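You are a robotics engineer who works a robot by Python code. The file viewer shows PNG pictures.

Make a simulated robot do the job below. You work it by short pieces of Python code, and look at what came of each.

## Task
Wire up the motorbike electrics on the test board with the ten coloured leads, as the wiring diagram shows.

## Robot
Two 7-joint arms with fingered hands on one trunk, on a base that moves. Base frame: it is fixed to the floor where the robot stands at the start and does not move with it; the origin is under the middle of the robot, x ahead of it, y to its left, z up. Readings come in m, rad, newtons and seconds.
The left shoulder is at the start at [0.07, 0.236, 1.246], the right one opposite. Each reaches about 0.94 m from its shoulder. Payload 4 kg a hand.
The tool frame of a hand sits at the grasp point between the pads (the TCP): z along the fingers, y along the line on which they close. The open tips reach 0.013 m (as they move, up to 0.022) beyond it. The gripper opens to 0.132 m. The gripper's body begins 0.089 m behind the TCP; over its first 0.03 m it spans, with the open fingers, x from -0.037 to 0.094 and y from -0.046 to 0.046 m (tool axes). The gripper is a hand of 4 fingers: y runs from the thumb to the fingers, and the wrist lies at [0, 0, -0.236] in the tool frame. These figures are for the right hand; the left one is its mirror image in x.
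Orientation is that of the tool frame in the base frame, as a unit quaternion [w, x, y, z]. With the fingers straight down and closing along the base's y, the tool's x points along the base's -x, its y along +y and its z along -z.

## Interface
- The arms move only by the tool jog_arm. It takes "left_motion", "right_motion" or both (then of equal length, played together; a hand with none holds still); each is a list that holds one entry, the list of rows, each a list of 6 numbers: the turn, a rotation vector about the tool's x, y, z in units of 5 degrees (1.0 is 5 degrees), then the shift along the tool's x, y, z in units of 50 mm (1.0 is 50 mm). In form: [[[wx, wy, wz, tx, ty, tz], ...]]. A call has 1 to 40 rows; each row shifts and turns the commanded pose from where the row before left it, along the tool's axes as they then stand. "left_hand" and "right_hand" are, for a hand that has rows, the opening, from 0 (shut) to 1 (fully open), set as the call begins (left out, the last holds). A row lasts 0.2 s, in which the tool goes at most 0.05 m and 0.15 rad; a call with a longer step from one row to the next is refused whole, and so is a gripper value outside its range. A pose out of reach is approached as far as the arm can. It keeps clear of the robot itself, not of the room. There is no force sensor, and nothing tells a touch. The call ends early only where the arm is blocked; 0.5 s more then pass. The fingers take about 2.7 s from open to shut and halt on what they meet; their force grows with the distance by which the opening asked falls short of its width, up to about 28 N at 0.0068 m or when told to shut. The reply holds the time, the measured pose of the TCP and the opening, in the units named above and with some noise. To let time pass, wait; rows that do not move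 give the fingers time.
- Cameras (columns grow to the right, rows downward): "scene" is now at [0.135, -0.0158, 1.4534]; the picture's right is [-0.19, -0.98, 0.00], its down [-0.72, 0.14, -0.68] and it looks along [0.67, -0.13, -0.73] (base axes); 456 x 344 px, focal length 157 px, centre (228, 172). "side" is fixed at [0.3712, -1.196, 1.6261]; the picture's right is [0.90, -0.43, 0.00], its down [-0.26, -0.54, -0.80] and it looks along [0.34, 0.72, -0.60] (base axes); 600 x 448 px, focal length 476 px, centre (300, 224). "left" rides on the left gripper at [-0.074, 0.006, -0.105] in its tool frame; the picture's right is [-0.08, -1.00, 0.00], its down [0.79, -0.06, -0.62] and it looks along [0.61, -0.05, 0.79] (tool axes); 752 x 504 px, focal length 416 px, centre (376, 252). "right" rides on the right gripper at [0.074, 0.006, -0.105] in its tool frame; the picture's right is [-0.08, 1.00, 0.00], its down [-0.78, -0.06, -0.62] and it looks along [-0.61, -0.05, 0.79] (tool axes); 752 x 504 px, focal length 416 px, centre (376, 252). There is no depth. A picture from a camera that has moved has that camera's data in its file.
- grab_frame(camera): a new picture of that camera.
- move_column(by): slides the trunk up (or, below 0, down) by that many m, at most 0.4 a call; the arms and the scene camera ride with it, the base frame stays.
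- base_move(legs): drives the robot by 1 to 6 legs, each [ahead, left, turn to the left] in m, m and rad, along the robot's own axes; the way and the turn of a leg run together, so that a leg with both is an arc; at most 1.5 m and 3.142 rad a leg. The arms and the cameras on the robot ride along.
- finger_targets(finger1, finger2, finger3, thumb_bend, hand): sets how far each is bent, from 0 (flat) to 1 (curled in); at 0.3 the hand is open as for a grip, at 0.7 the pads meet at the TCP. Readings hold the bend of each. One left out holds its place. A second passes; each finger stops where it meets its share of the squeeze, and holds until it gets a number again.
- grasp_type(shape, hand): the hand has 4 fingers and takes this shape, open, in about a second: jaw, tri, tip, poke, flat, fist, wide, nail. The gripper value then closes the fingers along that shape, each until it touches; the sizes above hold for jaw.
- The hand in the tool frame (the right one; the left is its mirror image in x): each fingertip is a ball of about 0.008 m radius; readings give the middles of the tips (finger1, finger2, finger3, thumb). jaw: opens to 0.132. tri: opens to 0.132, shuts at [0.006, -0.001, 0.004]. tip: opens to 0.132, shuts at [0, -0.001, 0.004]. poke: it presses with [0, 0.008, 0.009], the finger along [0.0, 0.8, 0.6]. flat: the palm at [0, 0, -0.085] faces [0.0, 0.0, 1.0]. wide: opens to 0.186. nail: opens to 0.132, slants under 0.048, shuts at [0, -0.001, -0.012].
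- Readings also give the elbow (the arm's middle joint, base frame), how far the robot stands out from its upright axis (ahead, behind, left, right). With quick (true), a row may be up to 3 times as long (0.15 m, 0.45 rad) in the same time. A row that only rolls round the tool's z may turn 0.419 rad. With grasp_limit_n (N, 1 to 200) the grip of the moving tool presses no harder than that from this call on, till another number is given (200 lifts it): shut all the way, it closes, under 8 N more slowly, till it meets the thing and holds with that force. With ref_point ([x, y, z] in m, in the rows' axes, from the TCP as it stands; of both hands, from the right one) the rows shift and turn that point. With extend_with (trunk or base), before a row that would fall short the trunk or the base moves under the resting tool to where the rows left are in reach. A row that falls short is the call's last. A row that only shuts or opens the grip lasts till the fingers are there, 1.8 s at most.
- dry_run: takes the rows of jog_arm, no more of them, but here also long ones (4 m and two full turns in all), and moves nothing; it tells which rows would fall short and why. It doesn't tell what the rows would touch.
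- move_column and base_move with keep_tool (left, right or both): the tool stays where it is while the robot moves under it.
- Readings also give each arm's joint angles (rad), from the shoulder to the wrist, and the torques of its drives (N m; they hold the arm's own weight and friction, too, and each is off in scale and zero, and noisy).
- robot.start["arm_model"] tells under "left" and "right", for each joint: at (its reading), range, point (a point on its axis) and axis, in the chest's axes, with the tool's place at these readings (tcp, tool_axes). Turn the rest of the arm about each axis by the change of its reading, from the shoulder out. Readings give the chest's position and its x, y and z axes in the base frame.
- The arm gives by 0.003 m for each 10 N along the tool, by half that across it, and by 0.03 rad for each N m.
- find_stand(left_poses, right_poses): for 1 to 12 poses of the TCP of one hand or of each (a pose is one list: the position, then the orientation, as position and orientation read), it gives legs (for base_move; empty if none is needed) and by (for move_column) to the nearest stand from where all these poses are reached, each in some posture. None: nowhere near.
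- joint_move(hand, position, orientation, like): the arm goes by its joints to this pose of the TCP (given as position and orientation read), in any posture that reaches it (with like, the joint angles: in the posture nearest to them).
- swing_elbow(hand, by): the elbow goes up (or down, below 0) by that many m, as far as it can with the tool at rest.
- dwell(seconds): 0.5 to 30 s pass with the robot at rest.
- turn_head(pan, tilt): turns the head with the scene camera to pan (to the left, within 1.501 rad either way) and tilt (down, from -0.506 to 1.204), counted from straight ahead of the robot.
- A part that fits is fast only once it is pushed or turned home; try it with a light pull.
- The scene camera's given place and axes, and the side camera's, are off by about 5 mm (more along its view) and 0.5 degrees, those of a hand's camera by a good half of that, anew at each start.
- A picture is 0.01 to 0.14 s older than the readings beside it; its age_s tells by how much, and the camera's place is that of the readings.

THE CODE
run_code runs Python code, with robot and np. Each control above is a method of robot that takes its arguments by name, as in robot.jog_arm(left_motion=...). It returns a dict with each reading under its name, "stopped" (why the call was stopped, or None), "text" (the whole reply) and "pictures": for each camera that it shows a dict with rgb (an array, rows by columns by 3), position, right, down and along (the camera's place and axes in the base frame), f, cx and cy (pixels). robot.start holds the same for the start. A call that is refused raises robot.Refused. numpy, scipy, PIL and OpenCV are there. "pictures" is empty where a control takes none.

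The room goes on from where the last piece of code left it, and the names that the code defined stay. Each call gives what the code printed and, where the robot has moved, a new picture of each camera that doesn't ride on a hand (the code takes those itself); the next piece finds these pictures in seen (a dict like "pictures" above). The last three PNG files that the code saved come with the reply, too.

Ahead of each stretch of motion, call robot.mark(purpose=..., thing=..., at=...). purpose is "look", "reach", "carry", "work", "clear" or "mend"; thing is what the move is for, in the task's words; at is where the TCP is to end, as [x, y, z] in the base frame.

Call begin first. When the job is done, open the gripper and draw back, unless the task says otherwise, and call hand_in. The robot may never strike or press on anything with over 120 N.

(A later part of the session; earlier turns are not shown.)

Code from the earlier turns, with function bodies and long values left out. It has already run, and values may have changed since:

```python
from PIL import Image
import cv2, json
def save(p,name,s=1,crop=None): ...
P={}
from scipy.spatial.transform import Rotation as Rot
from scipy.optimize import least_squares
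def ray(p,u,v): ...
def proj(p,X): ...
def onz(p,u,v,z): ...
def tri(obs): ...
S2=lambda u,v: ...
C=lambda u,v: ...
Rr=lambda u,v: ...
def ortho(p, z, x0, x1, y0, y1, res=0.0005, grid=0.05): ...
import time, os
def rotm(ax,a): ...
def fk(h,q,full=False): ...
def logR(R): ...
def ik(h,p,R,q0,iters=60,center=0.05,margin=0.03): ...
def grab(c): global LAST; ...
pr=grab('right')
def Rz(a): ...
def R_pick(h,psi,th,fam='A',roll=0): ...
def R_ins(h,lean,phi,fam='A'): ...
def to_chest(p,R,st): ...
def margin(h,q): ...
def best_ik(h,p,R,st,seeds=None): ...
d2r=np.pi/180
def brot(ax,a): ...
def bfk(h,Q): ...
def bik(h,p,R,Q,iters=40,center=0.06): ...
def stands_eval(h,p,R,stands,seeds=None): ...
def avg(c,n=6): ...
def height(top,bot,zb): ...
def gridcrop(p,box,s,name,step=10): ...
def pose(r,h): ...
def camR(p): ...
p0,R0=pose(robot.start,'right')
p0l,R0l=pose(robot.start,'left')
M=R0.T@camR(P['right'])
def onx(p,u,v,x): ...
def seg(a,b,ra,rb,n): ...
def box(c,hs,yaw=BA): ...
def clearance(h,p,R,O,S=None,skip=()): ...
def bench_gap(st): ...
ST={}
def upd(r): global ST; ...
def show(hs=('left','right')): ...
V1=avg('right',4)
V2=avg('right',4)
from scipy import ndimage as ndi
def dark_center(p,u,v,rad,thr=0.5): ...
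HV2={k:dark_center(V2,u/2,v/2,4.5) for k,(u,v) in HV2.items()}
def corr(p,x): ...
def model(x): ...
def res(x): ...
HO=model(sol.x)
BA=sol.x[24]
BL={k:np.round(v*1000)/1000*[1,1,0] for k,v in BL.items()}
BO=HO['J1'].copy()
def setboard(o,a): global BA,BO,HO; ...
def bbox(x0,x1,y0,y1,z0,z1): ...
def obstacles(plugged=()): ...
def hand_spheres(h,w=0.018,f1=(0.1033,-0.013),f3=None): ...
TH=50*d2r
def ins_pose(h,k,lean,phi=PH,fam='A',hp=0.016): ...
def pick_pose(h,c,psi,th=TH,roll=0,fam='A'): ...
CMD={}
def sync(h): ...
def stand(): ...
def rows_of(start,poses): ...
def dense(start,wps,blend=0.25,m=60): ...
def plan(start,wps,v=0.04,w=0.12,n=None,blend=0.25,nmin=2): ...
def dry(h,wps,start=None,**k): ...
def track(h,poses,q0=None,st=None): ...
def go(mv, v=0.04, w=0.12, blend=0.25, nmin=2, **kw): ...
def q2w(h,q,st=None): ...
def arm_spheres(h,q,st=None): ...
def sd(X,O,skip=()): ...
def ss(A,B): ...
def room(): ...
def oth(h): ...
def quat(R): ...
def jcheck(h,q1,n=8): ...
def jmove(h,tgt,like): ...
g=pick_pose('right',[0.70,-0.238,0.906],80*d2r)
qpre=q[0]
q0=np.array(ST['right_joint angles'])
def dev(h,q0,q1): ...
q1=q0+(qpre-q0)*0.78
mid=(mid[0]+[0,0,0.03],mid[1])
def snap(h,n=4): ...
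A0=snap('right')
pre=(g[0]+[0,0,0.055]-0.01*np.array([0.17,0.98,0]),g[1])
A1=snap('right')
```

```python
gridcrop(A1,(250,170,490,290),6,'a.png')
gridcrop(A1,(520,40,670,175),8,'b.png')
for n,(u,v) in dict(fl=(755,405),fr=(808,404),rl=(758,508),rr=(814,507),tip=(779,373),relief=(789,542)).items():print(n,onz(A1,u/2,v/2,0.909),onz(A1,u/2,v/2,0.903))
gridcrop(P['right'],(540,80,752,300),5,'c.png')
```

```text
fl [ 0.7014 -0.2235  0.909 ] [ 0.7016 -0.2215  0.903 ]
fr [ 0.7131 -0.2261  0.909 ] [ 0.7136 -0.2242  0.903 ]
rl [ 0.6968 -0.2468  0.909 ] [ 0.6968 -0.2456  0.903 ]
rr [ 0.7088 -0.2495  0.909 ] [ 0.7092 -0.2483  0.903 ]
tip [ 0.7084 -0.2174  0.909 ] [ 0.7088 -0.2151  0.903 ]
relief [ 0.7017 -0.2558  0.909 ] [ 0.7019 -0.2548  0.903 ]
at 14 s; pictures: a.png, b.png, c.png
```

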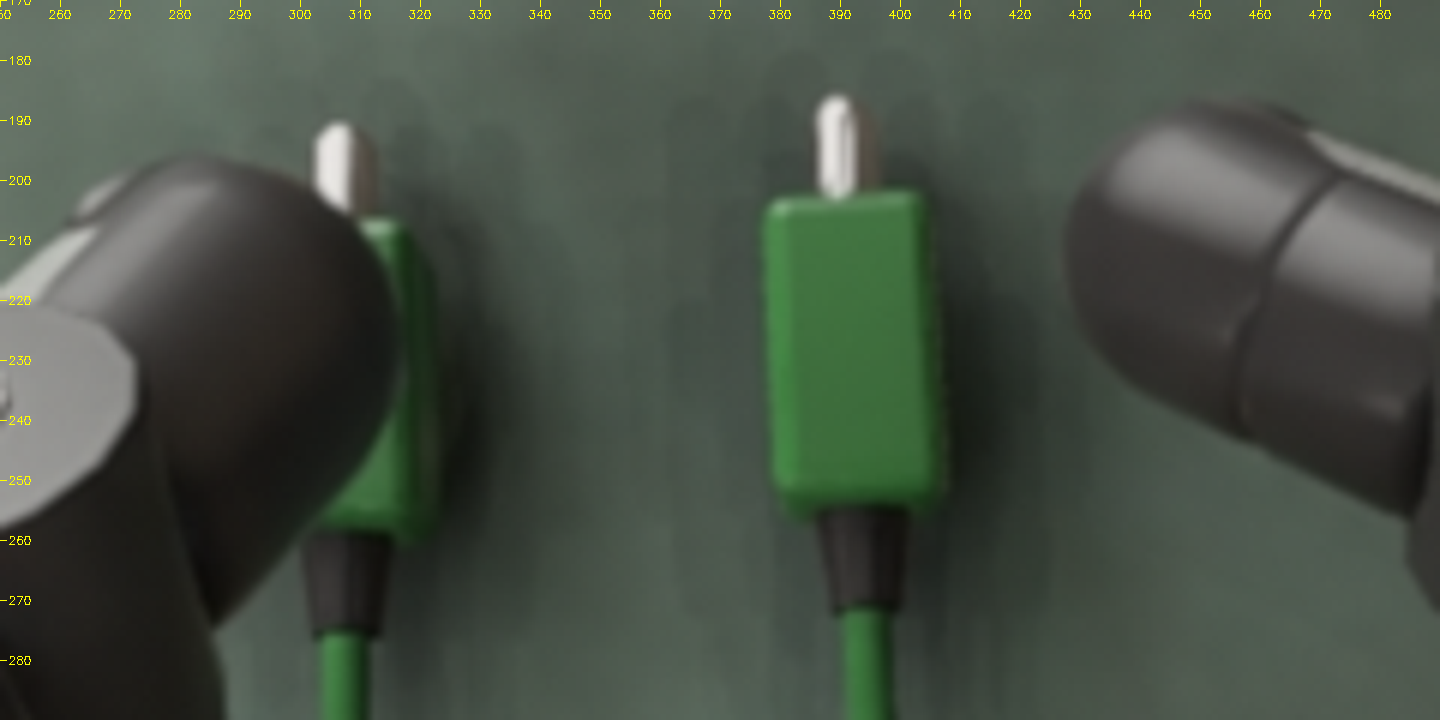

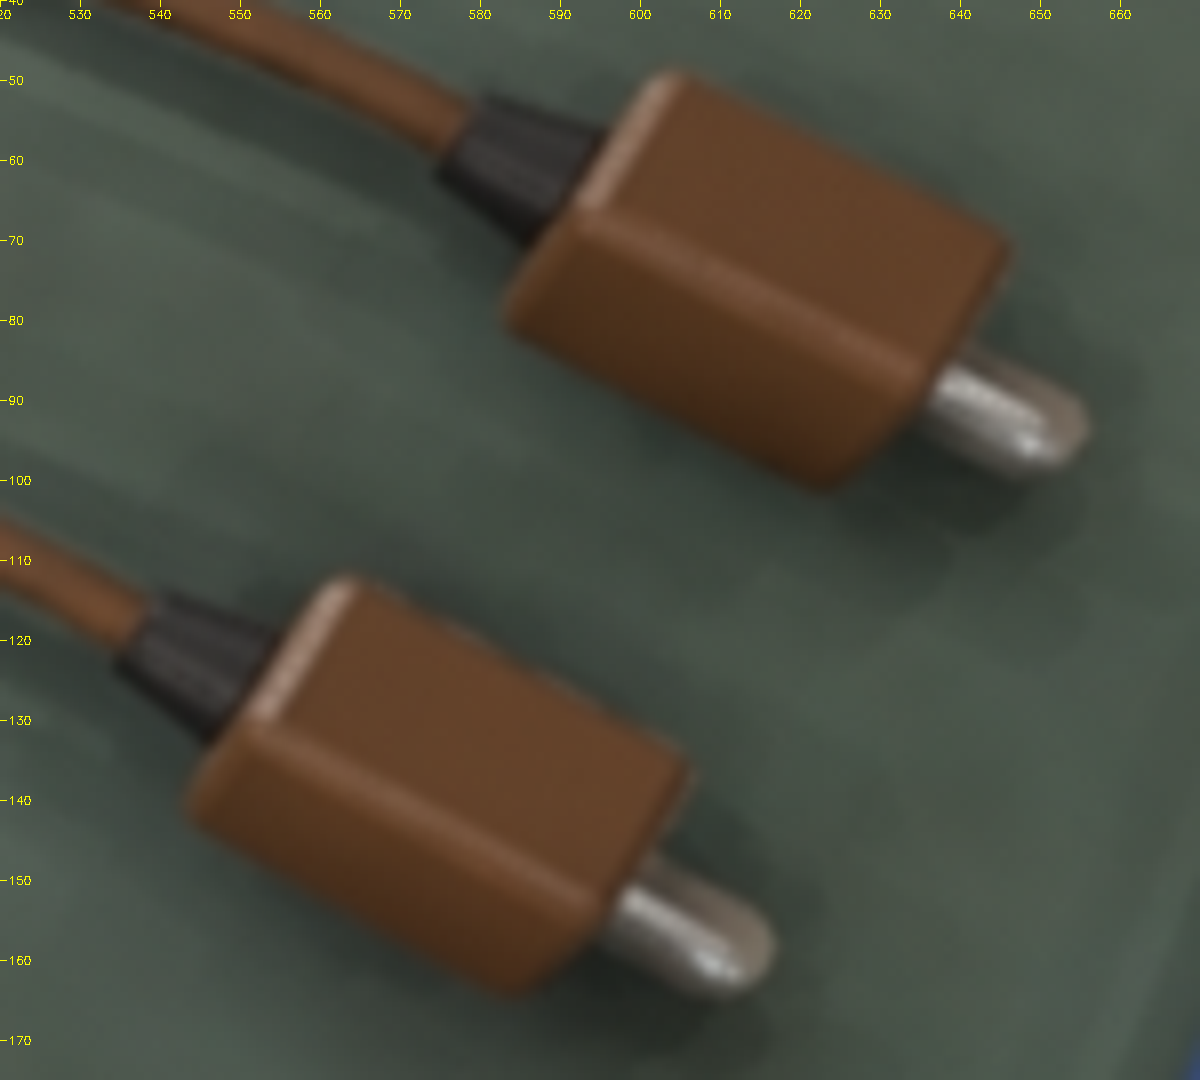

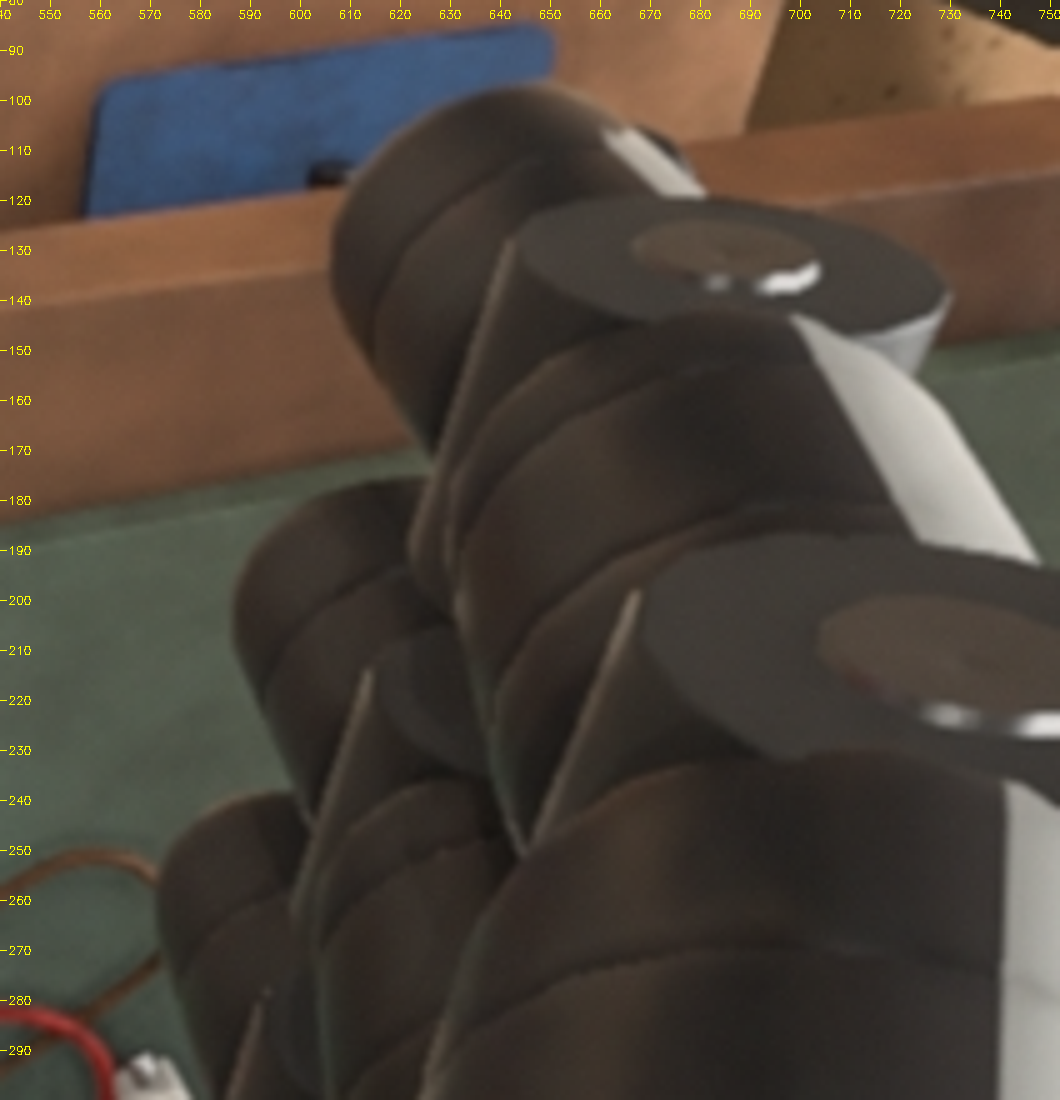

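```python
def prep(p):
    if 'f32' not in p:p['f32']=cv2.GaussianBlur(p['rgb'].astype(np.float32),(0,0),0.5)
    return p['f32']
def samp(im,xy):
    sh=xy.shape[:-1];xy=xy.reshape(-1,2)
    return np.stack([ndi.map_coordinates(im[...,c],[xy[:,1]-0.5,xy[:,0]-0.5],order=1,mode='nearest') for c in range(3)],-1).reshape(*sh,3)
def find_edges(p,uv,n,rng,sig=None):
    im=prep(p);s=np.arange(-rng-1,rng+1.01,0.25);t=np.c_[-n[:,1],n[:,0]]
    pr=np.mean([samp(im,uv[:,None]+s[None,:,None]*n[:,None]+k*t[:,None]) for k in(-1,0,1)],0)
    g=np.linalg.norm(pr[:,8:]-pr[:,:-8],axis=2);s=s[4:-4]
    gw=g*np.exp(-0.5*(s/(sig or rng))**2)
    pk=np.zeros_like(g,bool);pk[:,1:-1]=(g[:,1:-1]>=g[:,2:])&(g[:,1:-1]>=g[:,:-2])
    i=(gw*pk).argmax(1);j=np.clip(i,2,len(s)-3);a=np.arange(len(uv))
    y0,y1,y2=g[a,j-2],g[a,j],g[a,j+2];off=np.clip(0.5*(y0-y2)/(y0-2*y1+y2-1e-6),-1,1)*0.5
    return uv+(s[j]+off)[:,None]*n,np.where(pk.any(1),g[a,j],0)
def rays_c(p,uv):
    return np.c_[(uv[:,0]-p['cx'])/p['f'],(uv[:,1]-p['cy'])/p['f'],np.ones(len(uv))]
def planes(p,uv,n):
    # outward normals (camera frame) of the planes through the edge's tangent
    d=rays_c(p,uv);m=np.c_[n,-(n*d[:,:2]).sum(1)];return m/np.linalg.norm(m,axis=1)[:,None]
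def sil_point(p,X,rho,n):
    # picture point where a ball (X,rho) has outward normal n
    Xc=(X-p['position'])@camR(p);uv=proj(p,X)
    for i in range(3):
        m=planes(p,uv,n);Y=Xc+m*np.reshape(rho,(-1,1));uv=np.c_[p['cx']+p['f']*Y[:,0]/Y[:,2],p['cy']+p['f']*Y[:,1]/Y[:,2]]
    return uv
def overlay(p,box,s,pts=(),name=None,step=10):
    im=gridcrop(p,box,s,None,step)
    for uv,col in pts:
        for u,v in np.atleast_2d(uv):cv2.circle(im,(int((u-box[0])*s*4),int((v-box[1])*s*4)),5,col,-1,cv2.LINE_AA,2)
    if name:Image.fromarray(im).save(name)
    return im
def ang(a0,a1,k=12):
    a=np.linspace(a0,a1,k)*d2r;return np.c_[np.cos(a),-np.sin(a)]
CT0={h:dict(position=np.array([0.074*s,0.006,-0.105]),f=416.4,cx=376,cy=252) for h,s in(('right',1),('left',-1))}
for h,Mx in(('right',R0.T@camR(P['right'])),('left',R0l.T@camR(P['left']))):
    U,_,Vt=np.linalg.svd(Mx);Mx=U@Vt;CT0[h].update(right=Mx[:,0],down=Mx[:,1],along=Mx[:,2])
def tipcal(h,items,x=None):
    x=np.r_[np.zeros(6),0.008,0.009] if x is None else x
    for rng in(8,4,2):
        c=corr(CT0[h],x[:6]);D=[]
        for p,X,isth,a0,a1 in items:
            n=ang(a0,a1);uv=sil_point(c,np.tile(X,(len(n),1)),np.full(len(n),x[6+isth]),n);e,g=find_edges(p,uv,n,rng)
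            D.append((p,np.array(X),isth,planes(c,e,n),g,e,uv))
        def f(y):
            c=corr(CT0[h],y[:6]);r=[]
            for i,(p,X,isth,m,g,e,uv) in enumerate(D):
                Xc=(X+y[8+3*i:11+3*i]-c['position'])@camR(c);r+=list((m@Xc+y[6+isth])/np.linalg.norm(Xc)*416/0.4*(g>6))
            return np.r_[r,y[:3]/0.003,y[3:6]/0.005,y[8:]/0.0005]
        s=least_squares(f,np.r_[x[:8],np.zeros(3*len(D))],loss='soft_l1');x=s.x
    cov=np.linalg.inv(s.jac.T@s.jac);print(x[:8]*1000,'sd',np.sqrt(np.diag(cov))[:8]*1000,np.round(x[8:]*1000,1))
    return x,D
T0=robot.start['right_fingertips']
items=[(P['right'],T0[0],0,90,200),(P['right'],T0[1],0,100,200),(P['right'],T0[2],0,100,200),(P['right'],T0[3],1,0,100),(A0,A0['tips'][1],0,100,235),(A0,A0['tips'][3],1,-20,100),(V2,A0['tips'][2],0,200,300)]
xr,D=tipcal('right',items)
overlay(P['right'],(60,80,752,300),2,[(d[5],(255,0,0)) for d in D[:4]]+[(d[6],(0,255,255)) for d in D[:4]],'a.png',50)
overlay(A0,(230,170,500,460),4,[(d[5],(255,0,0)) for d in D[4:]]+[(d[6],(0,255,255)) for d in D[4:]],'b.png',20)
```

```text
[ 0.9204  0.4111  3.9531  0.0074  0.5837 -1.3571  8.034   8.9355] sd [0.6708 0.6545 0.5116 4.8041 4.3759 3.0268 0.1169 0.1753] [-0.3 -0.  -0.1  0.2 -0.3  0.3 -0.2  0.5 -0.3  0.1 -0.1 -0.1  0.1  0.1 -0.   0.1  0.   0.1  0.  -0.   0.1]
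at 14 s; pictures: a.png, b.png
```

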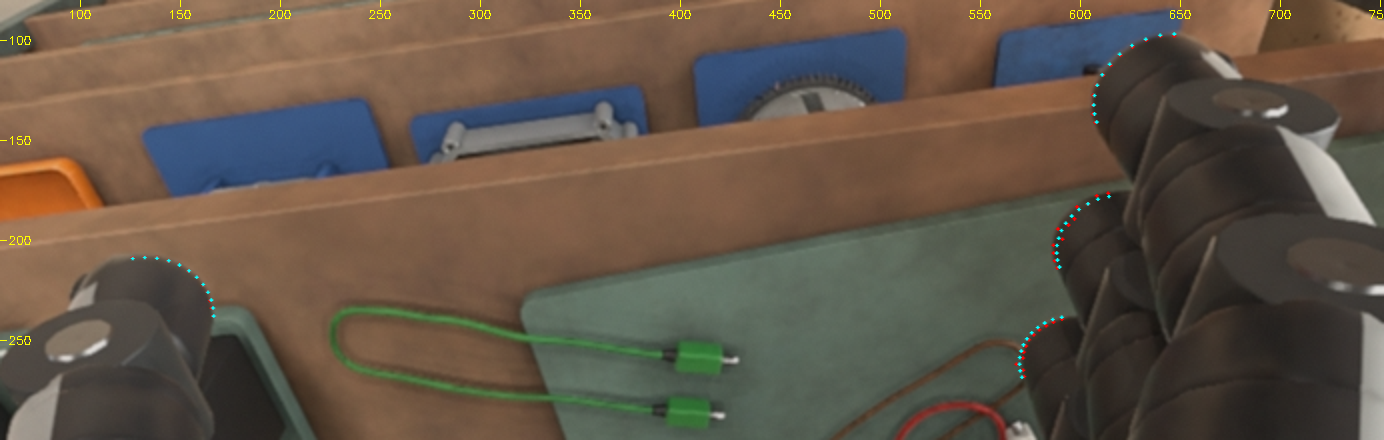

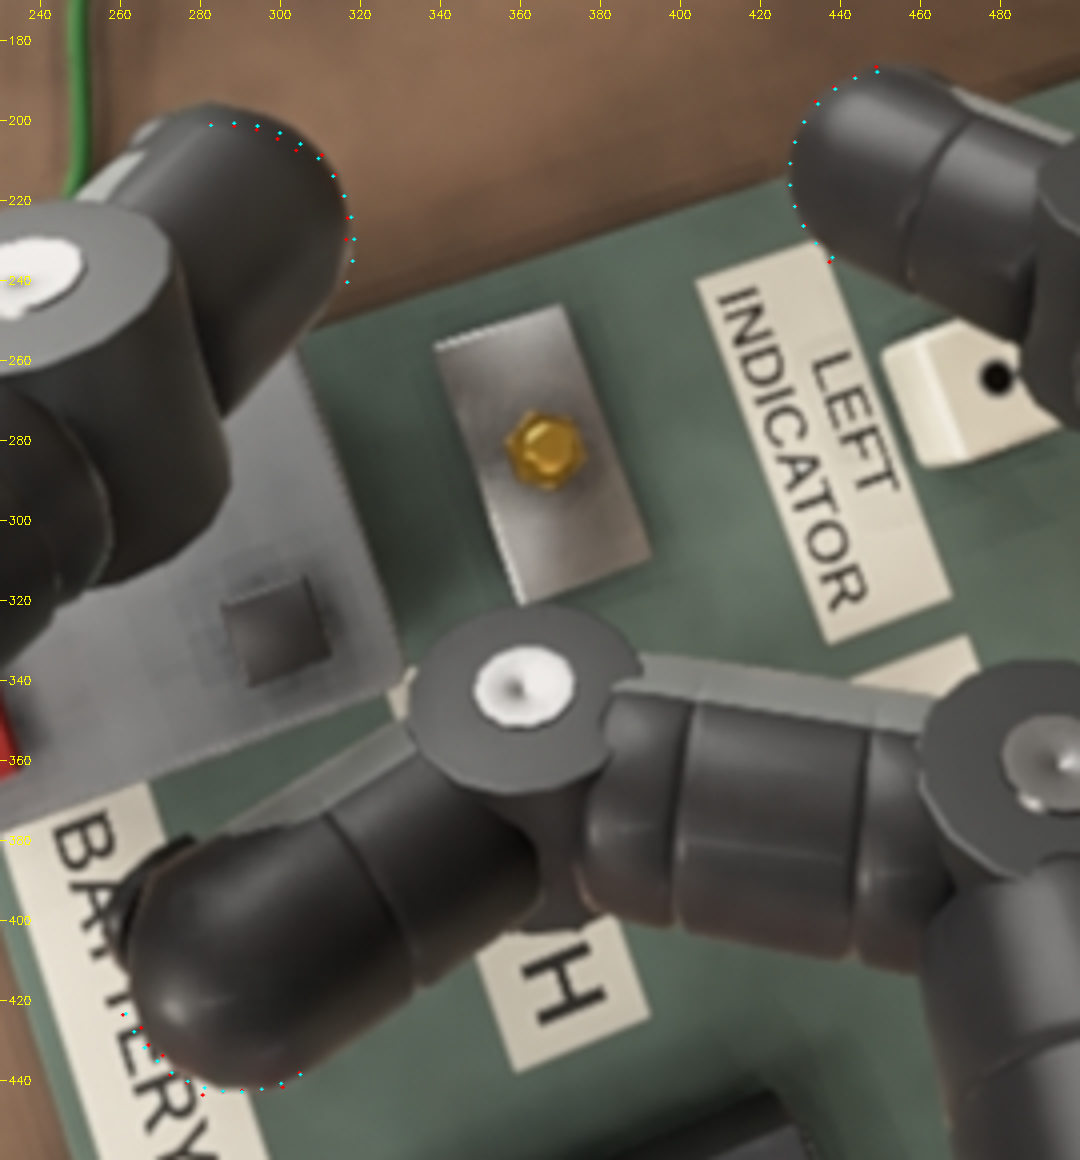

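```python
items2=items[:5]+[items[6]]
xr,D=tipcal('right',items2)
MC={'right':xr[:6].copy(),'left':np.zeros(6)}
from scipy.spatial import ConvexHull
DIM=dict(L=0.012,W=0.006,rho=0.0015,tip=0.0215,pr=0.0024)
def plug_samples(p,c,R,dim=DIM,sp=3.0,pin=True,relief=False):
    # model points (plug frame), radii, picture normals
    rho=dim['rho'];sg=np.array([[a,b,d] for a in(-1,1) for b in(-1,1) for d in(-1,1)],float)
    K=sg*[dim['L']-rho,dim['W']-rho,dim['W']-rho];uv=proj(p,K@R.T+c);hv=ConvexHull(uv).vertices;cen=uv.mean(0)
    X=[];N=[];kind=[]
    ax=proj(p,np.array([[-0.02,0,0],[0.0215,0,0],[0.012,0,0]])@R.T+c);a=ax[1]-ax[0];a/=np.linalg.norm(a);b=np.array([-a[1],a[0]])
    sc=p['f']/np.linalg.norm(c-p['position'])
    for i,j in zip(hv,np.roll(hv,-1)):
        e=uv[j]-uv[i];l=np.linalg.norm(e)
        if l<3:continue
        n=np.array([e[1],-e[0]])/l
        if n@(uv[i]-cen)<0:n=-n
        k=max(2,int(l/sp))
        for t in np.linspace(0.04,0.96,k):
            q=uv[i]+e*t+n*rho*sc
            if abs((q-ax[2])@b)<0.0035*sc and abs(n@a)>0.5:continue
            X.append(sg[i]+(sg[j]-sg[i])*t);N.append(n);kind.append(0)
    if pin:
        hull=(uv[hv]).astype(np.float32)
        for al in np.linspace(-90,90,9)*d2r:
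            n=a*np.cos(al)+b*np.sin(al);X.append([0,0,0]);N.append(n);kind.append(1)
        for t in(0.0015,0.003,0.0045):
            for s_ in(1,-1):X.append([-t,0,0]);N.append(b*s_);kind.append(1)
    X=np.array(X,float);N=np.array(N);kind=np.array(kind)
    if pin:
        Y,r=plug_pts(X,kind,dim);q=sil_point(p,Y@R.T+c,r,N)
        ok=np.array([k==0 or cv2.pointPolygonTest(hull,(float(u),float(v)),True)<-(rho*sc+1.0) for k,(u,v) in zip(kind,q)])
        X,N,kind=X[ok],N[ok],kind[ok]
    return X,N,kind
def plug_pts(X,kind,dim):
    rho=dim['rho'];Y=np.where(kind[:,None]==0,X*[dim['L']-rho,dim['W']-rho,dim['W']-rho],X+[dim['tip']-dim['pr'],0,0])
    return Y,np.where(kind==0,rho,dim['pr'])
def occluded(p,uv,c):
    if 'occ' not in p:return np.zeros(len(uv),bool)
    S=p['occ'];d=rays_c(p,uv)@camR(p).T;d/=np.linalg.norm(d,axis=1)[:,None];V=S[:,:3]-p['position']
    al=d@V.T;dist=np.sqrt(np.maximum((V**2).sum(1)[None]-al**2,0))
    return ((dist<S[:,3]+0.0008)&(al<np.linalg.norm(c-p['position'])+0.008)&(al>0.01)).any(1)
def plug_edges(p,c,R,rng,dim=DIM,pin=True):
    X,N,kind=plug_samples(p,c,R,dim,pin=pin);Y,r=plug_pts(X,kind,dim);uv=sil_point(p,Y@R.T+c,r,N)
    ok=~occluded(p,uv,c)&(uv[:,0]>3)&(uv[:,0]<2*p['cx']-3)&(uv[:,1]>3)&(uv[:,1]<2*p['cy']-3)
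    X,N,kind,uv=X[ok],N[ok],kind[ok],uv[ok]
    e,g=find_edges(p,uv,N,rng)
    return dict(X=X,kind=kind,m=planes(p,e,N),w=np.clip((g-3)/12,0,1),e=e,uv=uv,N=N)
def plug_res(p,E,c,R,dim=DIM):
    Y,r=plug_pts(E['X'],E['kind'],dim);Xc=(Y@R.T+c-p['position'])@camR(p)
    return ((E['m']*Xc).sum(1)+r)/np.linalg.norm(Xc,axis=1)*p['f']*E['w']
def fit_flat(p,xy,psi,z,free_z=False,rngs=(6,3,2,1.5),dim=DIM):
    x=np.r_[xy,psi,z]
    for rng in rngs:
        E=plug_edges(p,np.r_[x[:2],x[3]],Rz(x[2]),rng,dim)
        x=least_squares(lambda y:np.r_[plug_res(p,E,np.r_[y[:2],y[3]],Rz(y[2]),dim)/0.3,(y[3]-z)/(0.01 if free_z else 1e-6)],x,loss='cauchy',f_scale=max(1,rng),x_scale=[1e-3,1e-3,0.05,1e-3]).x
    c=np.r_[x[:2],x[3]];E=plug_edges(p,c,Rz(x[2]),1.5,dim);E['rms']=np.sqrt(np.mean(plug_res(p,E,c,Rz(x[2]),dim)**2))
    return c,x[2],E
A1c=corr(A1,MC['right'])
ov=[];FP={}
for n,(u,v),psi in[('g',(392,229),78),('b1',(575,138),-42),('b2',(615,75),-42)]:
    for fz in(True,False):
        c,ps,E=fit_flat(A1c,onz(A1c,u,v,0.901)[:2],psi*d2r,0.901,fz);print(n,c,ps/d2r,E['rms'])
    ov+=[(E['e'],(255,0,0)),(E['uv'],(0,255,255))];FP[n]=(c,ps)
overlay(A1,(360,175,425,275),8,ov,'a.png');overlay(A1,(520,40,670,175),6,ov,'b.png')
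```

```text
[ 0.9006 -0.1906  3.3154 -0.3468 -0.1245  3.5898  7.7023 13.5769] sd [0.7057 0.6959 0.6208 4.8177 4.4096 4.2079 0.172  0.5205] [ 0.3 -0.1  0.  -0.  -0.3  0.1  0.1  0.3 -0.   0.2  0.   0.1 -0.2 -0.1 -0.  -0.3  0.2 -0.3]
g [ 0.7059 -0.2327  0.891 ] 80.04034608649532 0.39113465509370404
g [ 0.7053 -0.236   0.901 ] 81.63878530598862 0.5422745499330665
b1 [ 0.7947 -0.2145  0.9067] -46.708109140802954 0.2873499706715777
b1 [ 0.798  -0.2128  0.901 ] -45.78387983960577 0.41740723663887364
b2 [ 0.8235 -0.188   0.9048] -46.916916418162295 0.20603806549301065
b2 [ 0.8263 -0.1862  0.901 ] -46.67414695891742 0.264980832891583
at 14 s; pictures: a.png, b.png
```

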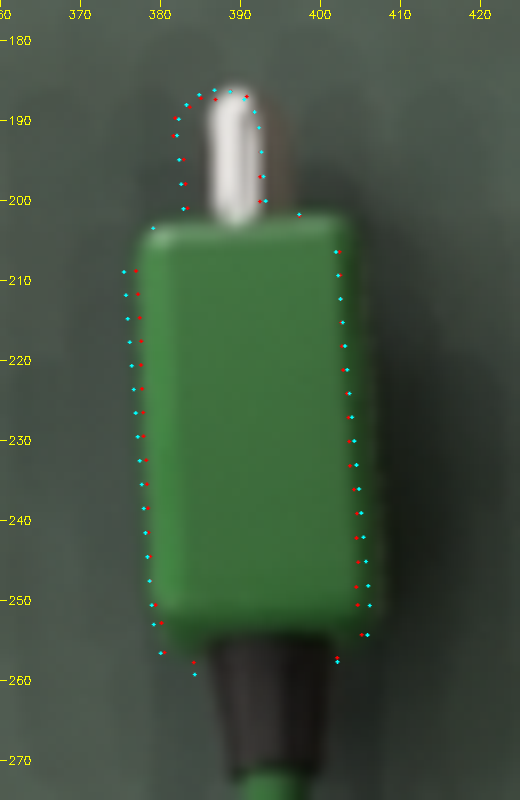

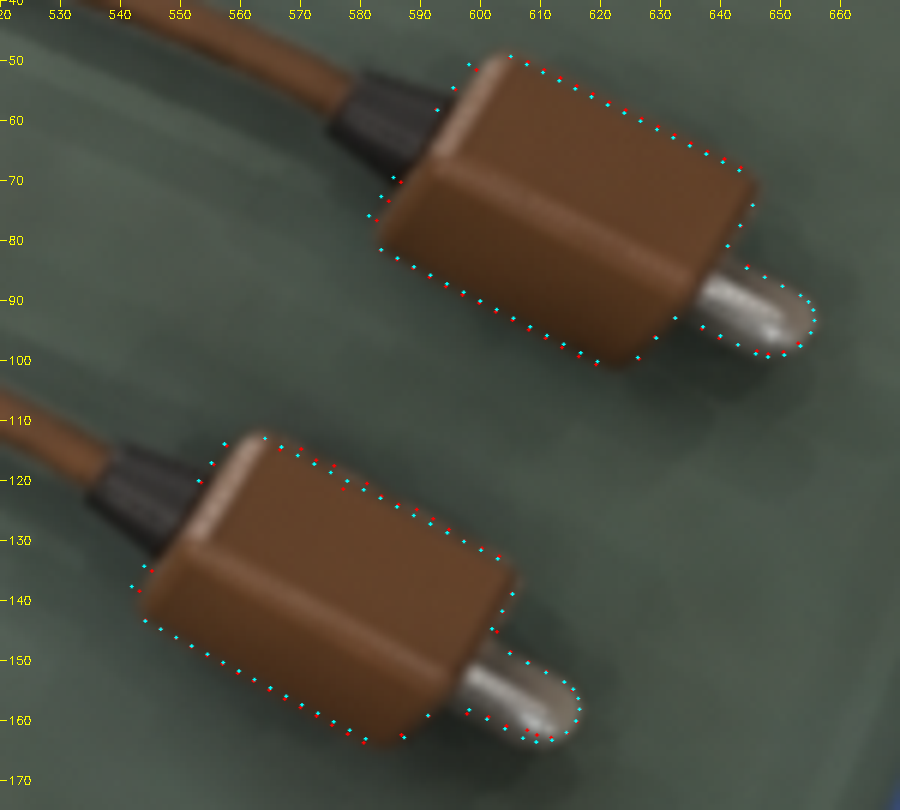

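```python
def prepc(p):
    if 'chr' not in p:
        a=cv2.GaussianBlur(p['rgb'].astype(np.float32),(0,0),0.6);p['chr']=(a-a.mean(2,keepdims=True))/np.sqrt((a.mean(2,keepdims=True)+10)/80)*1.5
    return p['chr']
def find_edges(p,uv,n,rng,sig=None,chroma=None):
    s=np.arange(-rng-1,rng+1.01,0.25);t=np.c_[-n[:,1],n[:,0]]
    pf=lambda im:np.mean([samp(im,uv[:,None]+s[None,:,None]*n[:,None]+k*t[:,None]) for k in(-1,0,1)],0)
    pr=pf(prep(p))
    if chroma is not None and np.any(chroma):pr=np.where(np.reshape(chroma,(-1,1,1)),pf(prepc(p)),pr)
    g=np.linalg.norm(pr[:,8:]-pr[:,:-8],axis=2);s=s[4:-4]
    gw=g*np.exp(-0.5*(s/(sig or rng))**2)
    pk=np.zeros_like(g,bool);pk[:,1:-1]=(g[:,1:-1]>=g[:,2:])&(g[:,1:-1]>=g[:,:-2])
    i=(gw*pk).argmax(1);j=np.clip(i,2,len(s)-3);a=np.arange(len(uv))
    y0,y1,y2=g[a,j-2],g[a,j],g[a,j+2];off=np.clip(0.5*(y0-y2)/(y0-2*y1+y2-1e-6),-1,1)*0.5
    return uv+(s[j]+off)[:,None]*n,np.where(pk.any(1),g[a,j],0)
CHROMA=True
def plug_edges(p,c,R,rng,dim=None,pin=True):
    dim=dim or DIM
    X,N,kind=plug_samples(p,c,R,dim,pin=pin);Y,r=plug_pts(X,kind,dim);uv=sil_point(p,Y@R.T+c,r,N)
    ok=~occluded(p,uv,c)&(uv[:,0]>3)&(uv[:,0]<2*p['cx']-3)&(uv[:,1]>3)&(uv[:,1]<2*p['cy']-3)
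    X,N,kind,uv=X[ok],N[ok],kind[ok],uv[ok]
    e,g=find_edges(p,uv,N,rng if True else 1,chroma=(kind==0)&CHROMA)
    w=np.clip((g-3)/12,0,1)*np.where(kind==1,0.5*(rng<=2),1)
    return dict(X=X,kind=kind,m=planes(p,e,N),w=w,e=e,uv=uv,N=N)
# fingertip calibration with fixed radii
items3=items[:5]+[(A0,[0.0001,-0.0269,0.0044],1,-20,100),items[6]]
xr,TD=tipcal('right',items3,np.r_[0.0009,0.0004,0.004,0,0,0,0.008,0.009])
MC['right']=xr[:6].copy()
DIM.update(L=0.0116,W=0.0063,tip=0.021,pr=0.0025)
views={'A1':(A1,[('g',392,229),('b1',575,138),('b2',615,75)]),'V2':(V2,[('g',678,43),('b1',666,129),('b2',682,150)]),'V1':(V1,[('g',398.5,222.5),('b1',416,274),('b2',434,287)]),'P':(P['right'],[('g',403.3,286),('b1',424,340.7),('b2',445.3,353.3)])}
PS_={'g':80,'b1':-46,'b2':-46};ED={}
for vn,(p,L) in views.items():
    pc=corr(p,MC['right'])
    for n,u,v in L:
        c,ps,E=fit_flat(pc,onz(pc,u,v,0.901)[:2],PS_[n]*d2r,0.901,False,(3,2,1.5));ED[vn,n]=E;print(vn,n,c,round(ps/d2r,1),round(E['rms'],2))
HOBS={'V2':HV2,'V1':{k:dark_center(V1,*proj(corr(V1,MC['right']),HO[k]-[0,0,0.002]),3.0) for k in['J1','J2','J3','J4','J5','J6','J7','J8','J9','HEAD','HORN']},
 'A0':{'LIND':dark_center(A0,479,264,7),'J1':dark_center(A0,629/1.5,742/1.5,3.5)},'P':{'LIND':dark_center(P['right'],199,374,3.5)}}
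VW={'A1':A1,'V2':V2,'V1':V1,'P':P['right'],'A0':A0};vk=list(VW)
def gres(x):
    r=[];dim=dict(DIM,L=x[10],W=x[11],tip=x[12],pr=x[13]);cams={k:corr(corr(VW[k],x[:6]),x[24+6*i:30+6*i]) for i,k in enumerate(vk)}
    for vn,H in HOBS.items():
        for k,uv in H.items():r+=list((proj(cams[vn],x[6:9]+Rz(x[9])@BL[k])-uv)/0.2)
    for (vn,n),E in ED.items():
        j=list(PS_).index(n);r+=list(plug_res(cams[vn],E,np.r_[x[15+3*j:17+3*j],x[14]],Rz(x[17+3*j]),dim)/(0.5 if vn=='A1' else 1.0))
    return np.r_[r,(x[:3]-xr[:3])/0.0008,x[3:6]/0.005,(x[24:].reshape(-1,6)/[4e-4,4e-4,4e-4,1.5e-3,1.5e-3,1.5e-3]).ravel()]
x0=np.r_[MC['right'],BO,BA,0.0116,0.0063,0.021,0.0025,0.901,np.concatenate([np.r_[FP[n][0][:2],PS_[n]*d2r] for n in PS_]),np.zeros(30)]
s=least_squares(gres,x0,loss='soft_l1',x_scale='jac');sdv=np.sqrt(np.diag(np.linalg.inv(s.jac.T@s.jac)))
print('mount',s.x[:6]*1000,sdv[:6]*1000);print('board',s.x[6:10],sdv[6:10]);print('dims',s.x[10:15]*1000,sdv[10:15]*1000);print(s.x[15:24]);print(np.round(s.x[24:].reshape(-1,6)*1000,2));print(s.cost,len(s.fun))
overlay(A1,(360,175,425,275),8,[(ED['A1','g']['e'],(255,0,0)),(ED['A1','g']['uv'],(0,255,255))],'a.png')
```

```text
[ 0.652   0.2902  3.7671 -0.2404  1.9174  0.1014  7.9673  9.2334] sd [0.7451 0.6565 0.5595 4.8146 4.8421 2.9916 0.1289 0.1712] [-0.2 -0.1 -0.1 -0.  -0.3  0.2 -0.1  0.5 -0.2  0.1 -0.4 -0.2  0.2 -0.   0.   0.1  0.   0.  -0.   0.4  0.2]
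A1 g [ 0.7059 -0.2361  0.901 ] 79.4 0.33
A1 b1 [ 0.7981 -0.2132  0.901 ] -45.7 0.37
A1 b2 [ 0.8262 -0.1867  0.901 ] -45.9 0.43
V2 g [ 0.704  -0.2372  0.901 ] 80.8 0.19
V2 b1 [ 0.798  -0.2137  0.901 ] -48.4 0.26
V2 b2 [ 0.8269 -0.1868  0.901 ] -47.9 0.27
V1 g [ 0.7041 -0.2358  0.901 ] 79.7 0.2
V1 b1 [ 0.7978 -0.2119  0.901 ] -49.7 0.35
V1 b2 [ 0.8267 -0.1849  0.901 ] -49.4 0.38
P g [ 0.7025 -0.2372  0.901 ] 78.1 0.35
P b1 [ 0.7958 -0.2136  0.901 ] -47.7 0.31
P b2 [ 0.8247 -0.1871  0.901 ] -46.6 0.33
mount [-1.1439  0.3506  3.8684  0.1692  6.6327  0.0278] [0.7809 0.5515 0.7883 1.4686 1.7634 2.2162]
board [ 0.7336 -0.6358  0.9161  0.0579] [0.0009 0.0005 0.001  0.0025]
dims [ 11.8387   6.2538  21.1408   2.4819 897.4464] [0.0805 0.0342 0.225  0.1528 1.1042]
[ 0.7055 -0.2348  1.3865  0.7999 -0.2114 -0.8079  0.8289 -0.1842 -0.806 ]
[[ 0.16 -0.05 -0.01  0.38  0.62 -0.38]
 [-0.24  0.22  1.56 -1.49 -0.14 -1.28]
 [ 0.03 -0.14 -0.01  1.12 -0.38  0.2 ]
 [ 0.19 -0.06 -0.    0.51  2.69  0.29]
 [-0.58  0.06 -0.63 -0.75 -1.38  1.04]]
45.70074676918095 513
at 14 s; pictures: a.png
```

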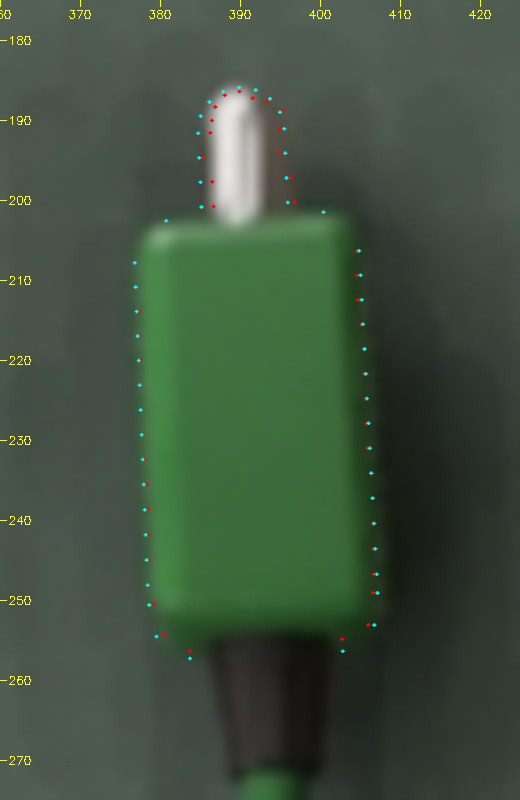

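```python
def flow(a,b,mask=None,n=300):
    ga=cv2.cvtColor(a['rgb'],cv2.COLOR_RGB2GRAY);gb=cv2.cvtColor(b['rgb'],cv2.COLOR_RGB2GRAY)
    p0=cv2.goodFeaturesToTrack(ga,n,0.02,8,mask=mask);p1,st,er=cv2.calcOpticalFlowPyrLK(ga,gb,p0,None,winSize=(17,17))
    ok=(st[:,0]==1)&(er[:,0]<5);return p0[ok,0]+0.5,p1[ok,0]+0.5
mk=np.zeros((504,752),np.uint8);mk[225:270,215:330]=1;mk[330:430,340:490]=1;mk[230:340,0:50]=1;mk[400:500,190:300]=1
a,b=flow(P['right'],pr,mk)
X=np.array([onz(P['right'],u,v,0.897) for u,v in a]);pred=proj(pr,X)-a
for i in np.argsort(a[:,0])[::2]:print(a[i],b[i]-a[i],pred[i])
for i in range(3):
    time.sleep(0.5);p=grab('right');print(p['position'],p['along'])
print(A1['position'],A1['along'])
```

```text
Traceback (most recent call last):
  File "code30", line 8, in <module>
    X=np.array([onz(P['right'],u,v,0.897) for u,v in a]);pred=proj(pr,X)-a
                                                              ~~~~^^^^^^
  File "code3", line 9, in proj
    X=np.asarray(X,float)-p['position']
      ~~~~~~~~~~~~~~~~~~~^~~~~~~~~~~~~~
ValueError: operands could not be broadcast together with shapes (0,) (3,)
at 14 s; pictures: none, as the robot has not moved
```

```python
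def patch_shift(a,b,u,v,hw=14,init=(0,0)):
    ga=a['rgb'].astype(np.float32).mean(2);gb=b['rgb'].astype(np.float32).mean(2)
    yy,xx=np.mgrid[int(v)-hw:int(v)+hw,int(u)-hw:int(u)+hw];A=ndi.gaussian_filter(ga,0.8)[yy,xx];B=ndi.gaussian_filter(gb,0.8)
    def f(x):return (ndi.map_coordinates(B,[yy+x[1],xx+x[0]],order=1)*x[2]+x[3]-A).ravel()
    s=least_squares(f,[init[0]+0.1,init[1]+0.1,1,0]);return s.x[:2],np.std(s.fun)
for u,v,z in[(230,245,0.885),(357,350,0.895),(470,403,0.897),(25,295,0.917),(210,412,0.94),(418,345,0.897),(325,235,0.89)]:
    print((u,v),patch_shift(P['right'],pr,u,v),proj(pr,onz(P['right'],u,v,z))-[u,v])
for i in range(3):
    time.sleep(0.5);p=grab('right');print(p['position'],p['along'])
print(A1['position'],A1['along'],pr['position'])
```

```text
(230, 245) (array([0.1085, 0.1984]), np.float64(7.556875668495039)) [1.2942 0.8837]
(357, 350) (array([0.0495, 0.7548]), np.float64(1.4589691293084592)) [0.1391 0.1939]
(470, 403) (array([0.0807, 0.1239]), np.float64(2.402113903063279)) [-0.592  -0.0139]
(25, 295) (array([0.229, 0.253]), np.float64(10.166138843282706)) [2.7366 0.3818]
(210, 412) (array([ 1.2471, -0.2937]), np.float64(24.927084640728356)) [ 0.9776 -0.2313]
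(418, 345) (array([0.0777, 0.1729]), np.float64(2.6960270862480527)) [-0.2562  0.2521]
(325, 235) (array([0.0659, 0.1539]), np.float64(5.192044050157778)) [0.5837 1.0444]
[ 0.6972 -0.2843  1.0888] [-0.0081  0.2101 -0.9777]
[ 0.6972 -0.2843  1.0888] [-0.0081  0.2101 -0.9777]
[ 0.6972 -0.2843  1.0888] [-0.0081  0.2101 -0.9777]
[ 0.6972 -0.2843  1.0888] [-0.0081  0.2101 -0.9777] [ 0.3799 -0.2443  1.2473]
at 14 s; pictures: none, as the robot has not moved
```

```python
def fuse(p,h):
    Rc=camR(p)@camR(CT0[h]).T;U,_,Vt=np.linalg.svd(Rc);Rc=U@Vt
    pt,Rt=p['tool'];R=Rc if Rt is None else Rc@Rot.from_rotvec(0.4*logR(Rc.T@Rt)).as_matrix()
    pc=p['position']-R@CT0[h]['position'];return 0.88*np.array(pt)+0.12*pc,R
def cam_at(p,h,T,mc=None):
    c=corr(CT0[h],MC[h] if mc is None else mc);q=dict(p);q['position']=T[0]+T[1]@c['position'];q['right'],q['down'],q['along']=(T[1]@camR(c)).T;return q
V1['tool']=([0.4546,-0.2509,1.2702],None);V2['tool']=([0.6584,-0.5494,1.2699],None);P['right']['tool']=(np.array([0.4553,-0.2496,1.1405]),R0)
for k,p in VW.items():
    p['T']=fuse(p,'right');print(k,(p['T'][1].T@(p['position']-p['tool'][0])-CT0['right']['position'])*1000)
def pert(T,x): return T[0]+T[1]@x[:3],T[1]@Rot.from_rotvec(x[3:6]).as_matrix()
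def tipres(h,mc,TDs,rad=(0.008,0.009),sig=0.0007):
    c=corr(CT0[h],mc);r=[]
    for (p,X,isth,m,g,e,uv) in TDs:
        Xc=(X-c['position'])@camR(c);r+=list((m@Xc+rad[isth])/sig/np.sqrt(len(m)/2.5)*(g>6))
    return r
def gres(x):
    r=[];dim=dict(DIM,L=x[10],W=x[11],tip=x[12],pr=x[13]);cams={k:cam_at(VW[k],'right',pert(VW[k]['T'],x[24+6*i:30+6*i]),x[:6]) for i,k in enumerate(vk)}
    for vn,H in HOBS.items():
        for k,uv in H.items():r+=list((proj(cams[vn],x[6:9]+Rz(x[9])@BL[k])-uv)/0.2)
    for (vn,n),E in ED.items():
        j=list(PS_).index(n);r+=list(plug_res(cams[vn],E,np.r_[x[15+3*j:17+3*j],x[14]],Rz(x[17+3*j]),dim)/(0.5 if vn=='A1' else 1.0))
    return np.r_[r,tipres('right',x[:6],TD),x[:3]/0.003,x[3:6]/0.005,(x[24:].reshape(-1,6)/[5e-4,5e-4,5e-4,1.5e-3,1.5e-3,1.5e-3]).ravel()]
s=least_squares(gres,x0,loss='soft_l1',x_scale='jac');sdv=np.sqrt(np.diag(np.linalg.inv(s.jac.T@s.jac)))
print('mount',s.x[:6]*1000,sdv[:6]*1000);print('board',s.x[6:10],sdv[6:10]);print('dims',s.x[10:15]*1000,sdv[10:15]*1000);print(s.x[15:24]);print(np.round(s.x[24:].reshape(-1,6)*1000,2));print(s.cost,len(s.fun))
```

```text
A1 [-0.934   0.9884 -0.3657]
V2 [ 0.4907  1.6527 -1.1954]
V1 [-0.9039  0.9621 -0.8355]
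P [-1.3 -0.5  0.7]
A0 [0.0058 0.7697 0.5721]
mount [-0.1765  0.5     3.8547  0.1177  6.2831  0.2035] [0.3424 0.3449 0.608  1.3477 1.3741 1.8955]
board [ 0.7335 -0.6361  0.916   0.0574] [0.0008 0.0004 0.0007 0.0021]
dims [ 11.8657   6.2678  21.1907   2.488  896.9038] [0.0776 0.0321 0.2224 0.1529 0.8563]
[ 0.7056 -0.2346  1.3859  0.8002 -0.2112 -0.8087  0.8293 -0.1839 -0.8069]
[[-0.57  0.21 -0.05 -0.03 -0.09 -0.15]
 [-0.69 -0.29 -0.01  0.43 -1.02 -0.85]
 [ 0.18  0.1  -0.22  0.34  0.18  0.36]
 [-0.03  0.19  0.19 -1.3   0.64 -0.41]
 [ 0.47 -0.76 -0.09 -0.11  0.1   0.99]]
41.453570783167194 597
at 14 s; pictures: none, as the robot has not moved
```

```python
MC['right']=s.x[:6].copy();setboard(s.x[6:9],s.x[9]);DIM.update(L=0.0119,W=0.00625,tip=0.0212,pr=0.0025);ZP=0.8969
def snap(h,n=3,w=0.015):
    p=avg(h,n);p['tool']=pose(ST,h);p['cmd']=CMD[h];p['h']=h;p['tips']=np.array(ST[h+'_fingertips']);p['q']=np.array(ST[h+'_joint angles'])
    p['T']=fuse(p,h);p['raw']={k:p[k] for k in('position','right','down','along')};p=cam_at(p,h,p['T'])
    t=p['tips'];S=[]
    for i,r_ in((1,0.008),(3,0.0092)):
        s_=np.sign(t[i][1]);S+=seg(t[i],t[i]+[0,s_*0.013,-0.017],r_,0.0105,4)
    S=np.array(S);p['occ']=np.c_[S[:,:3]@p['T'][1].T+p['T'][0],S[:,3]];return p
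PC=np.array([0,-0.0005,0.005])
def grasp_pose(h,c,psi,th=TH,back=0.005,dz=0.003,fam='A'):
    R=R_pick(h,psi,th,fam);d=np.array([np.cos(psi),np.sin(psi),0]);return np.array([c[0],c[1],ZP+dz])-back*d-R@PC,R
def up(T,dz,dxy=(0,0)): return (T[0]+[dxy[0],dxy[1],dz],T[1])
gc,gpsi=np.r_[s.x[15:17],ZP],s.x[17]
g=grasp_pose('right',gc,gpsi)
upd(robot.finger_targets(finger2=0.635,thumb_bend=0.635,hand='right'));print(ST['right_fingertips'])
go({'right':[up(g,0.02),up(g,0.004)]},v=0.02)
A2=snap('right');show(['right'])
c,ps,E=fit_flat(A2,gc[:2],gpsi,ZP);print(c,ps/d2r,E['rms']);c2,ps2,E2=fit_flat(A2,gc[:2],gpsi,ZP,True);print(c2,ps2/d2r,E2['rms'])
overlay(A2,(270,140,490,380),5,[(E['e'],(255,0,0)),(E['uv'],(0,255,255))],'a.png');save(A2,'b.png',1.5)
```

```text
[[0.0227, 0.1033, -0.013], [0.0002, 0.02, 0.0052], [-0.0231, -0.0221, -0.0436], [0.0004, -0.0219, 0.0027]]
right 4 rows; err mm [ 0.4  1.  -0.2] deg [-0.23 -0.11  0.33] q [0.567, 0.497, -0.935, 1.616, -0.876, -0.216, 2.194]
t 16.4 base [0.2072, -0.3, 0.004] chest [0.2068, -0.2981, 1.374]
right [0.7049, -0.2424, 0.9069] open 0.1133 fingers bend [0.0, 0.63, 1.0, 0.62] 
  tips [[0.0227, 0.1033, -0.013], [0.0002, 0.02, 0.0052], [-0.0231, -0.0221, -0.0436], [-0.0004, -0.0208, 0.0029]] 
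  q [0.567, 0.497, -0.935, 1.616, -0.876, -0.216, 2.194] tau [15.15, 0.42, 6.52, 5.4, 0.9, 0.43, -0.07]
[ 0.7054 -0.2349  0.8969] 79.93062161806701 0.2949794479377843
[ 0.7054 -0.2352  0.8977] 80.0599807675987 0.22643787610830415
at 16 s; pictures: scene, side, a.png, b.png
```

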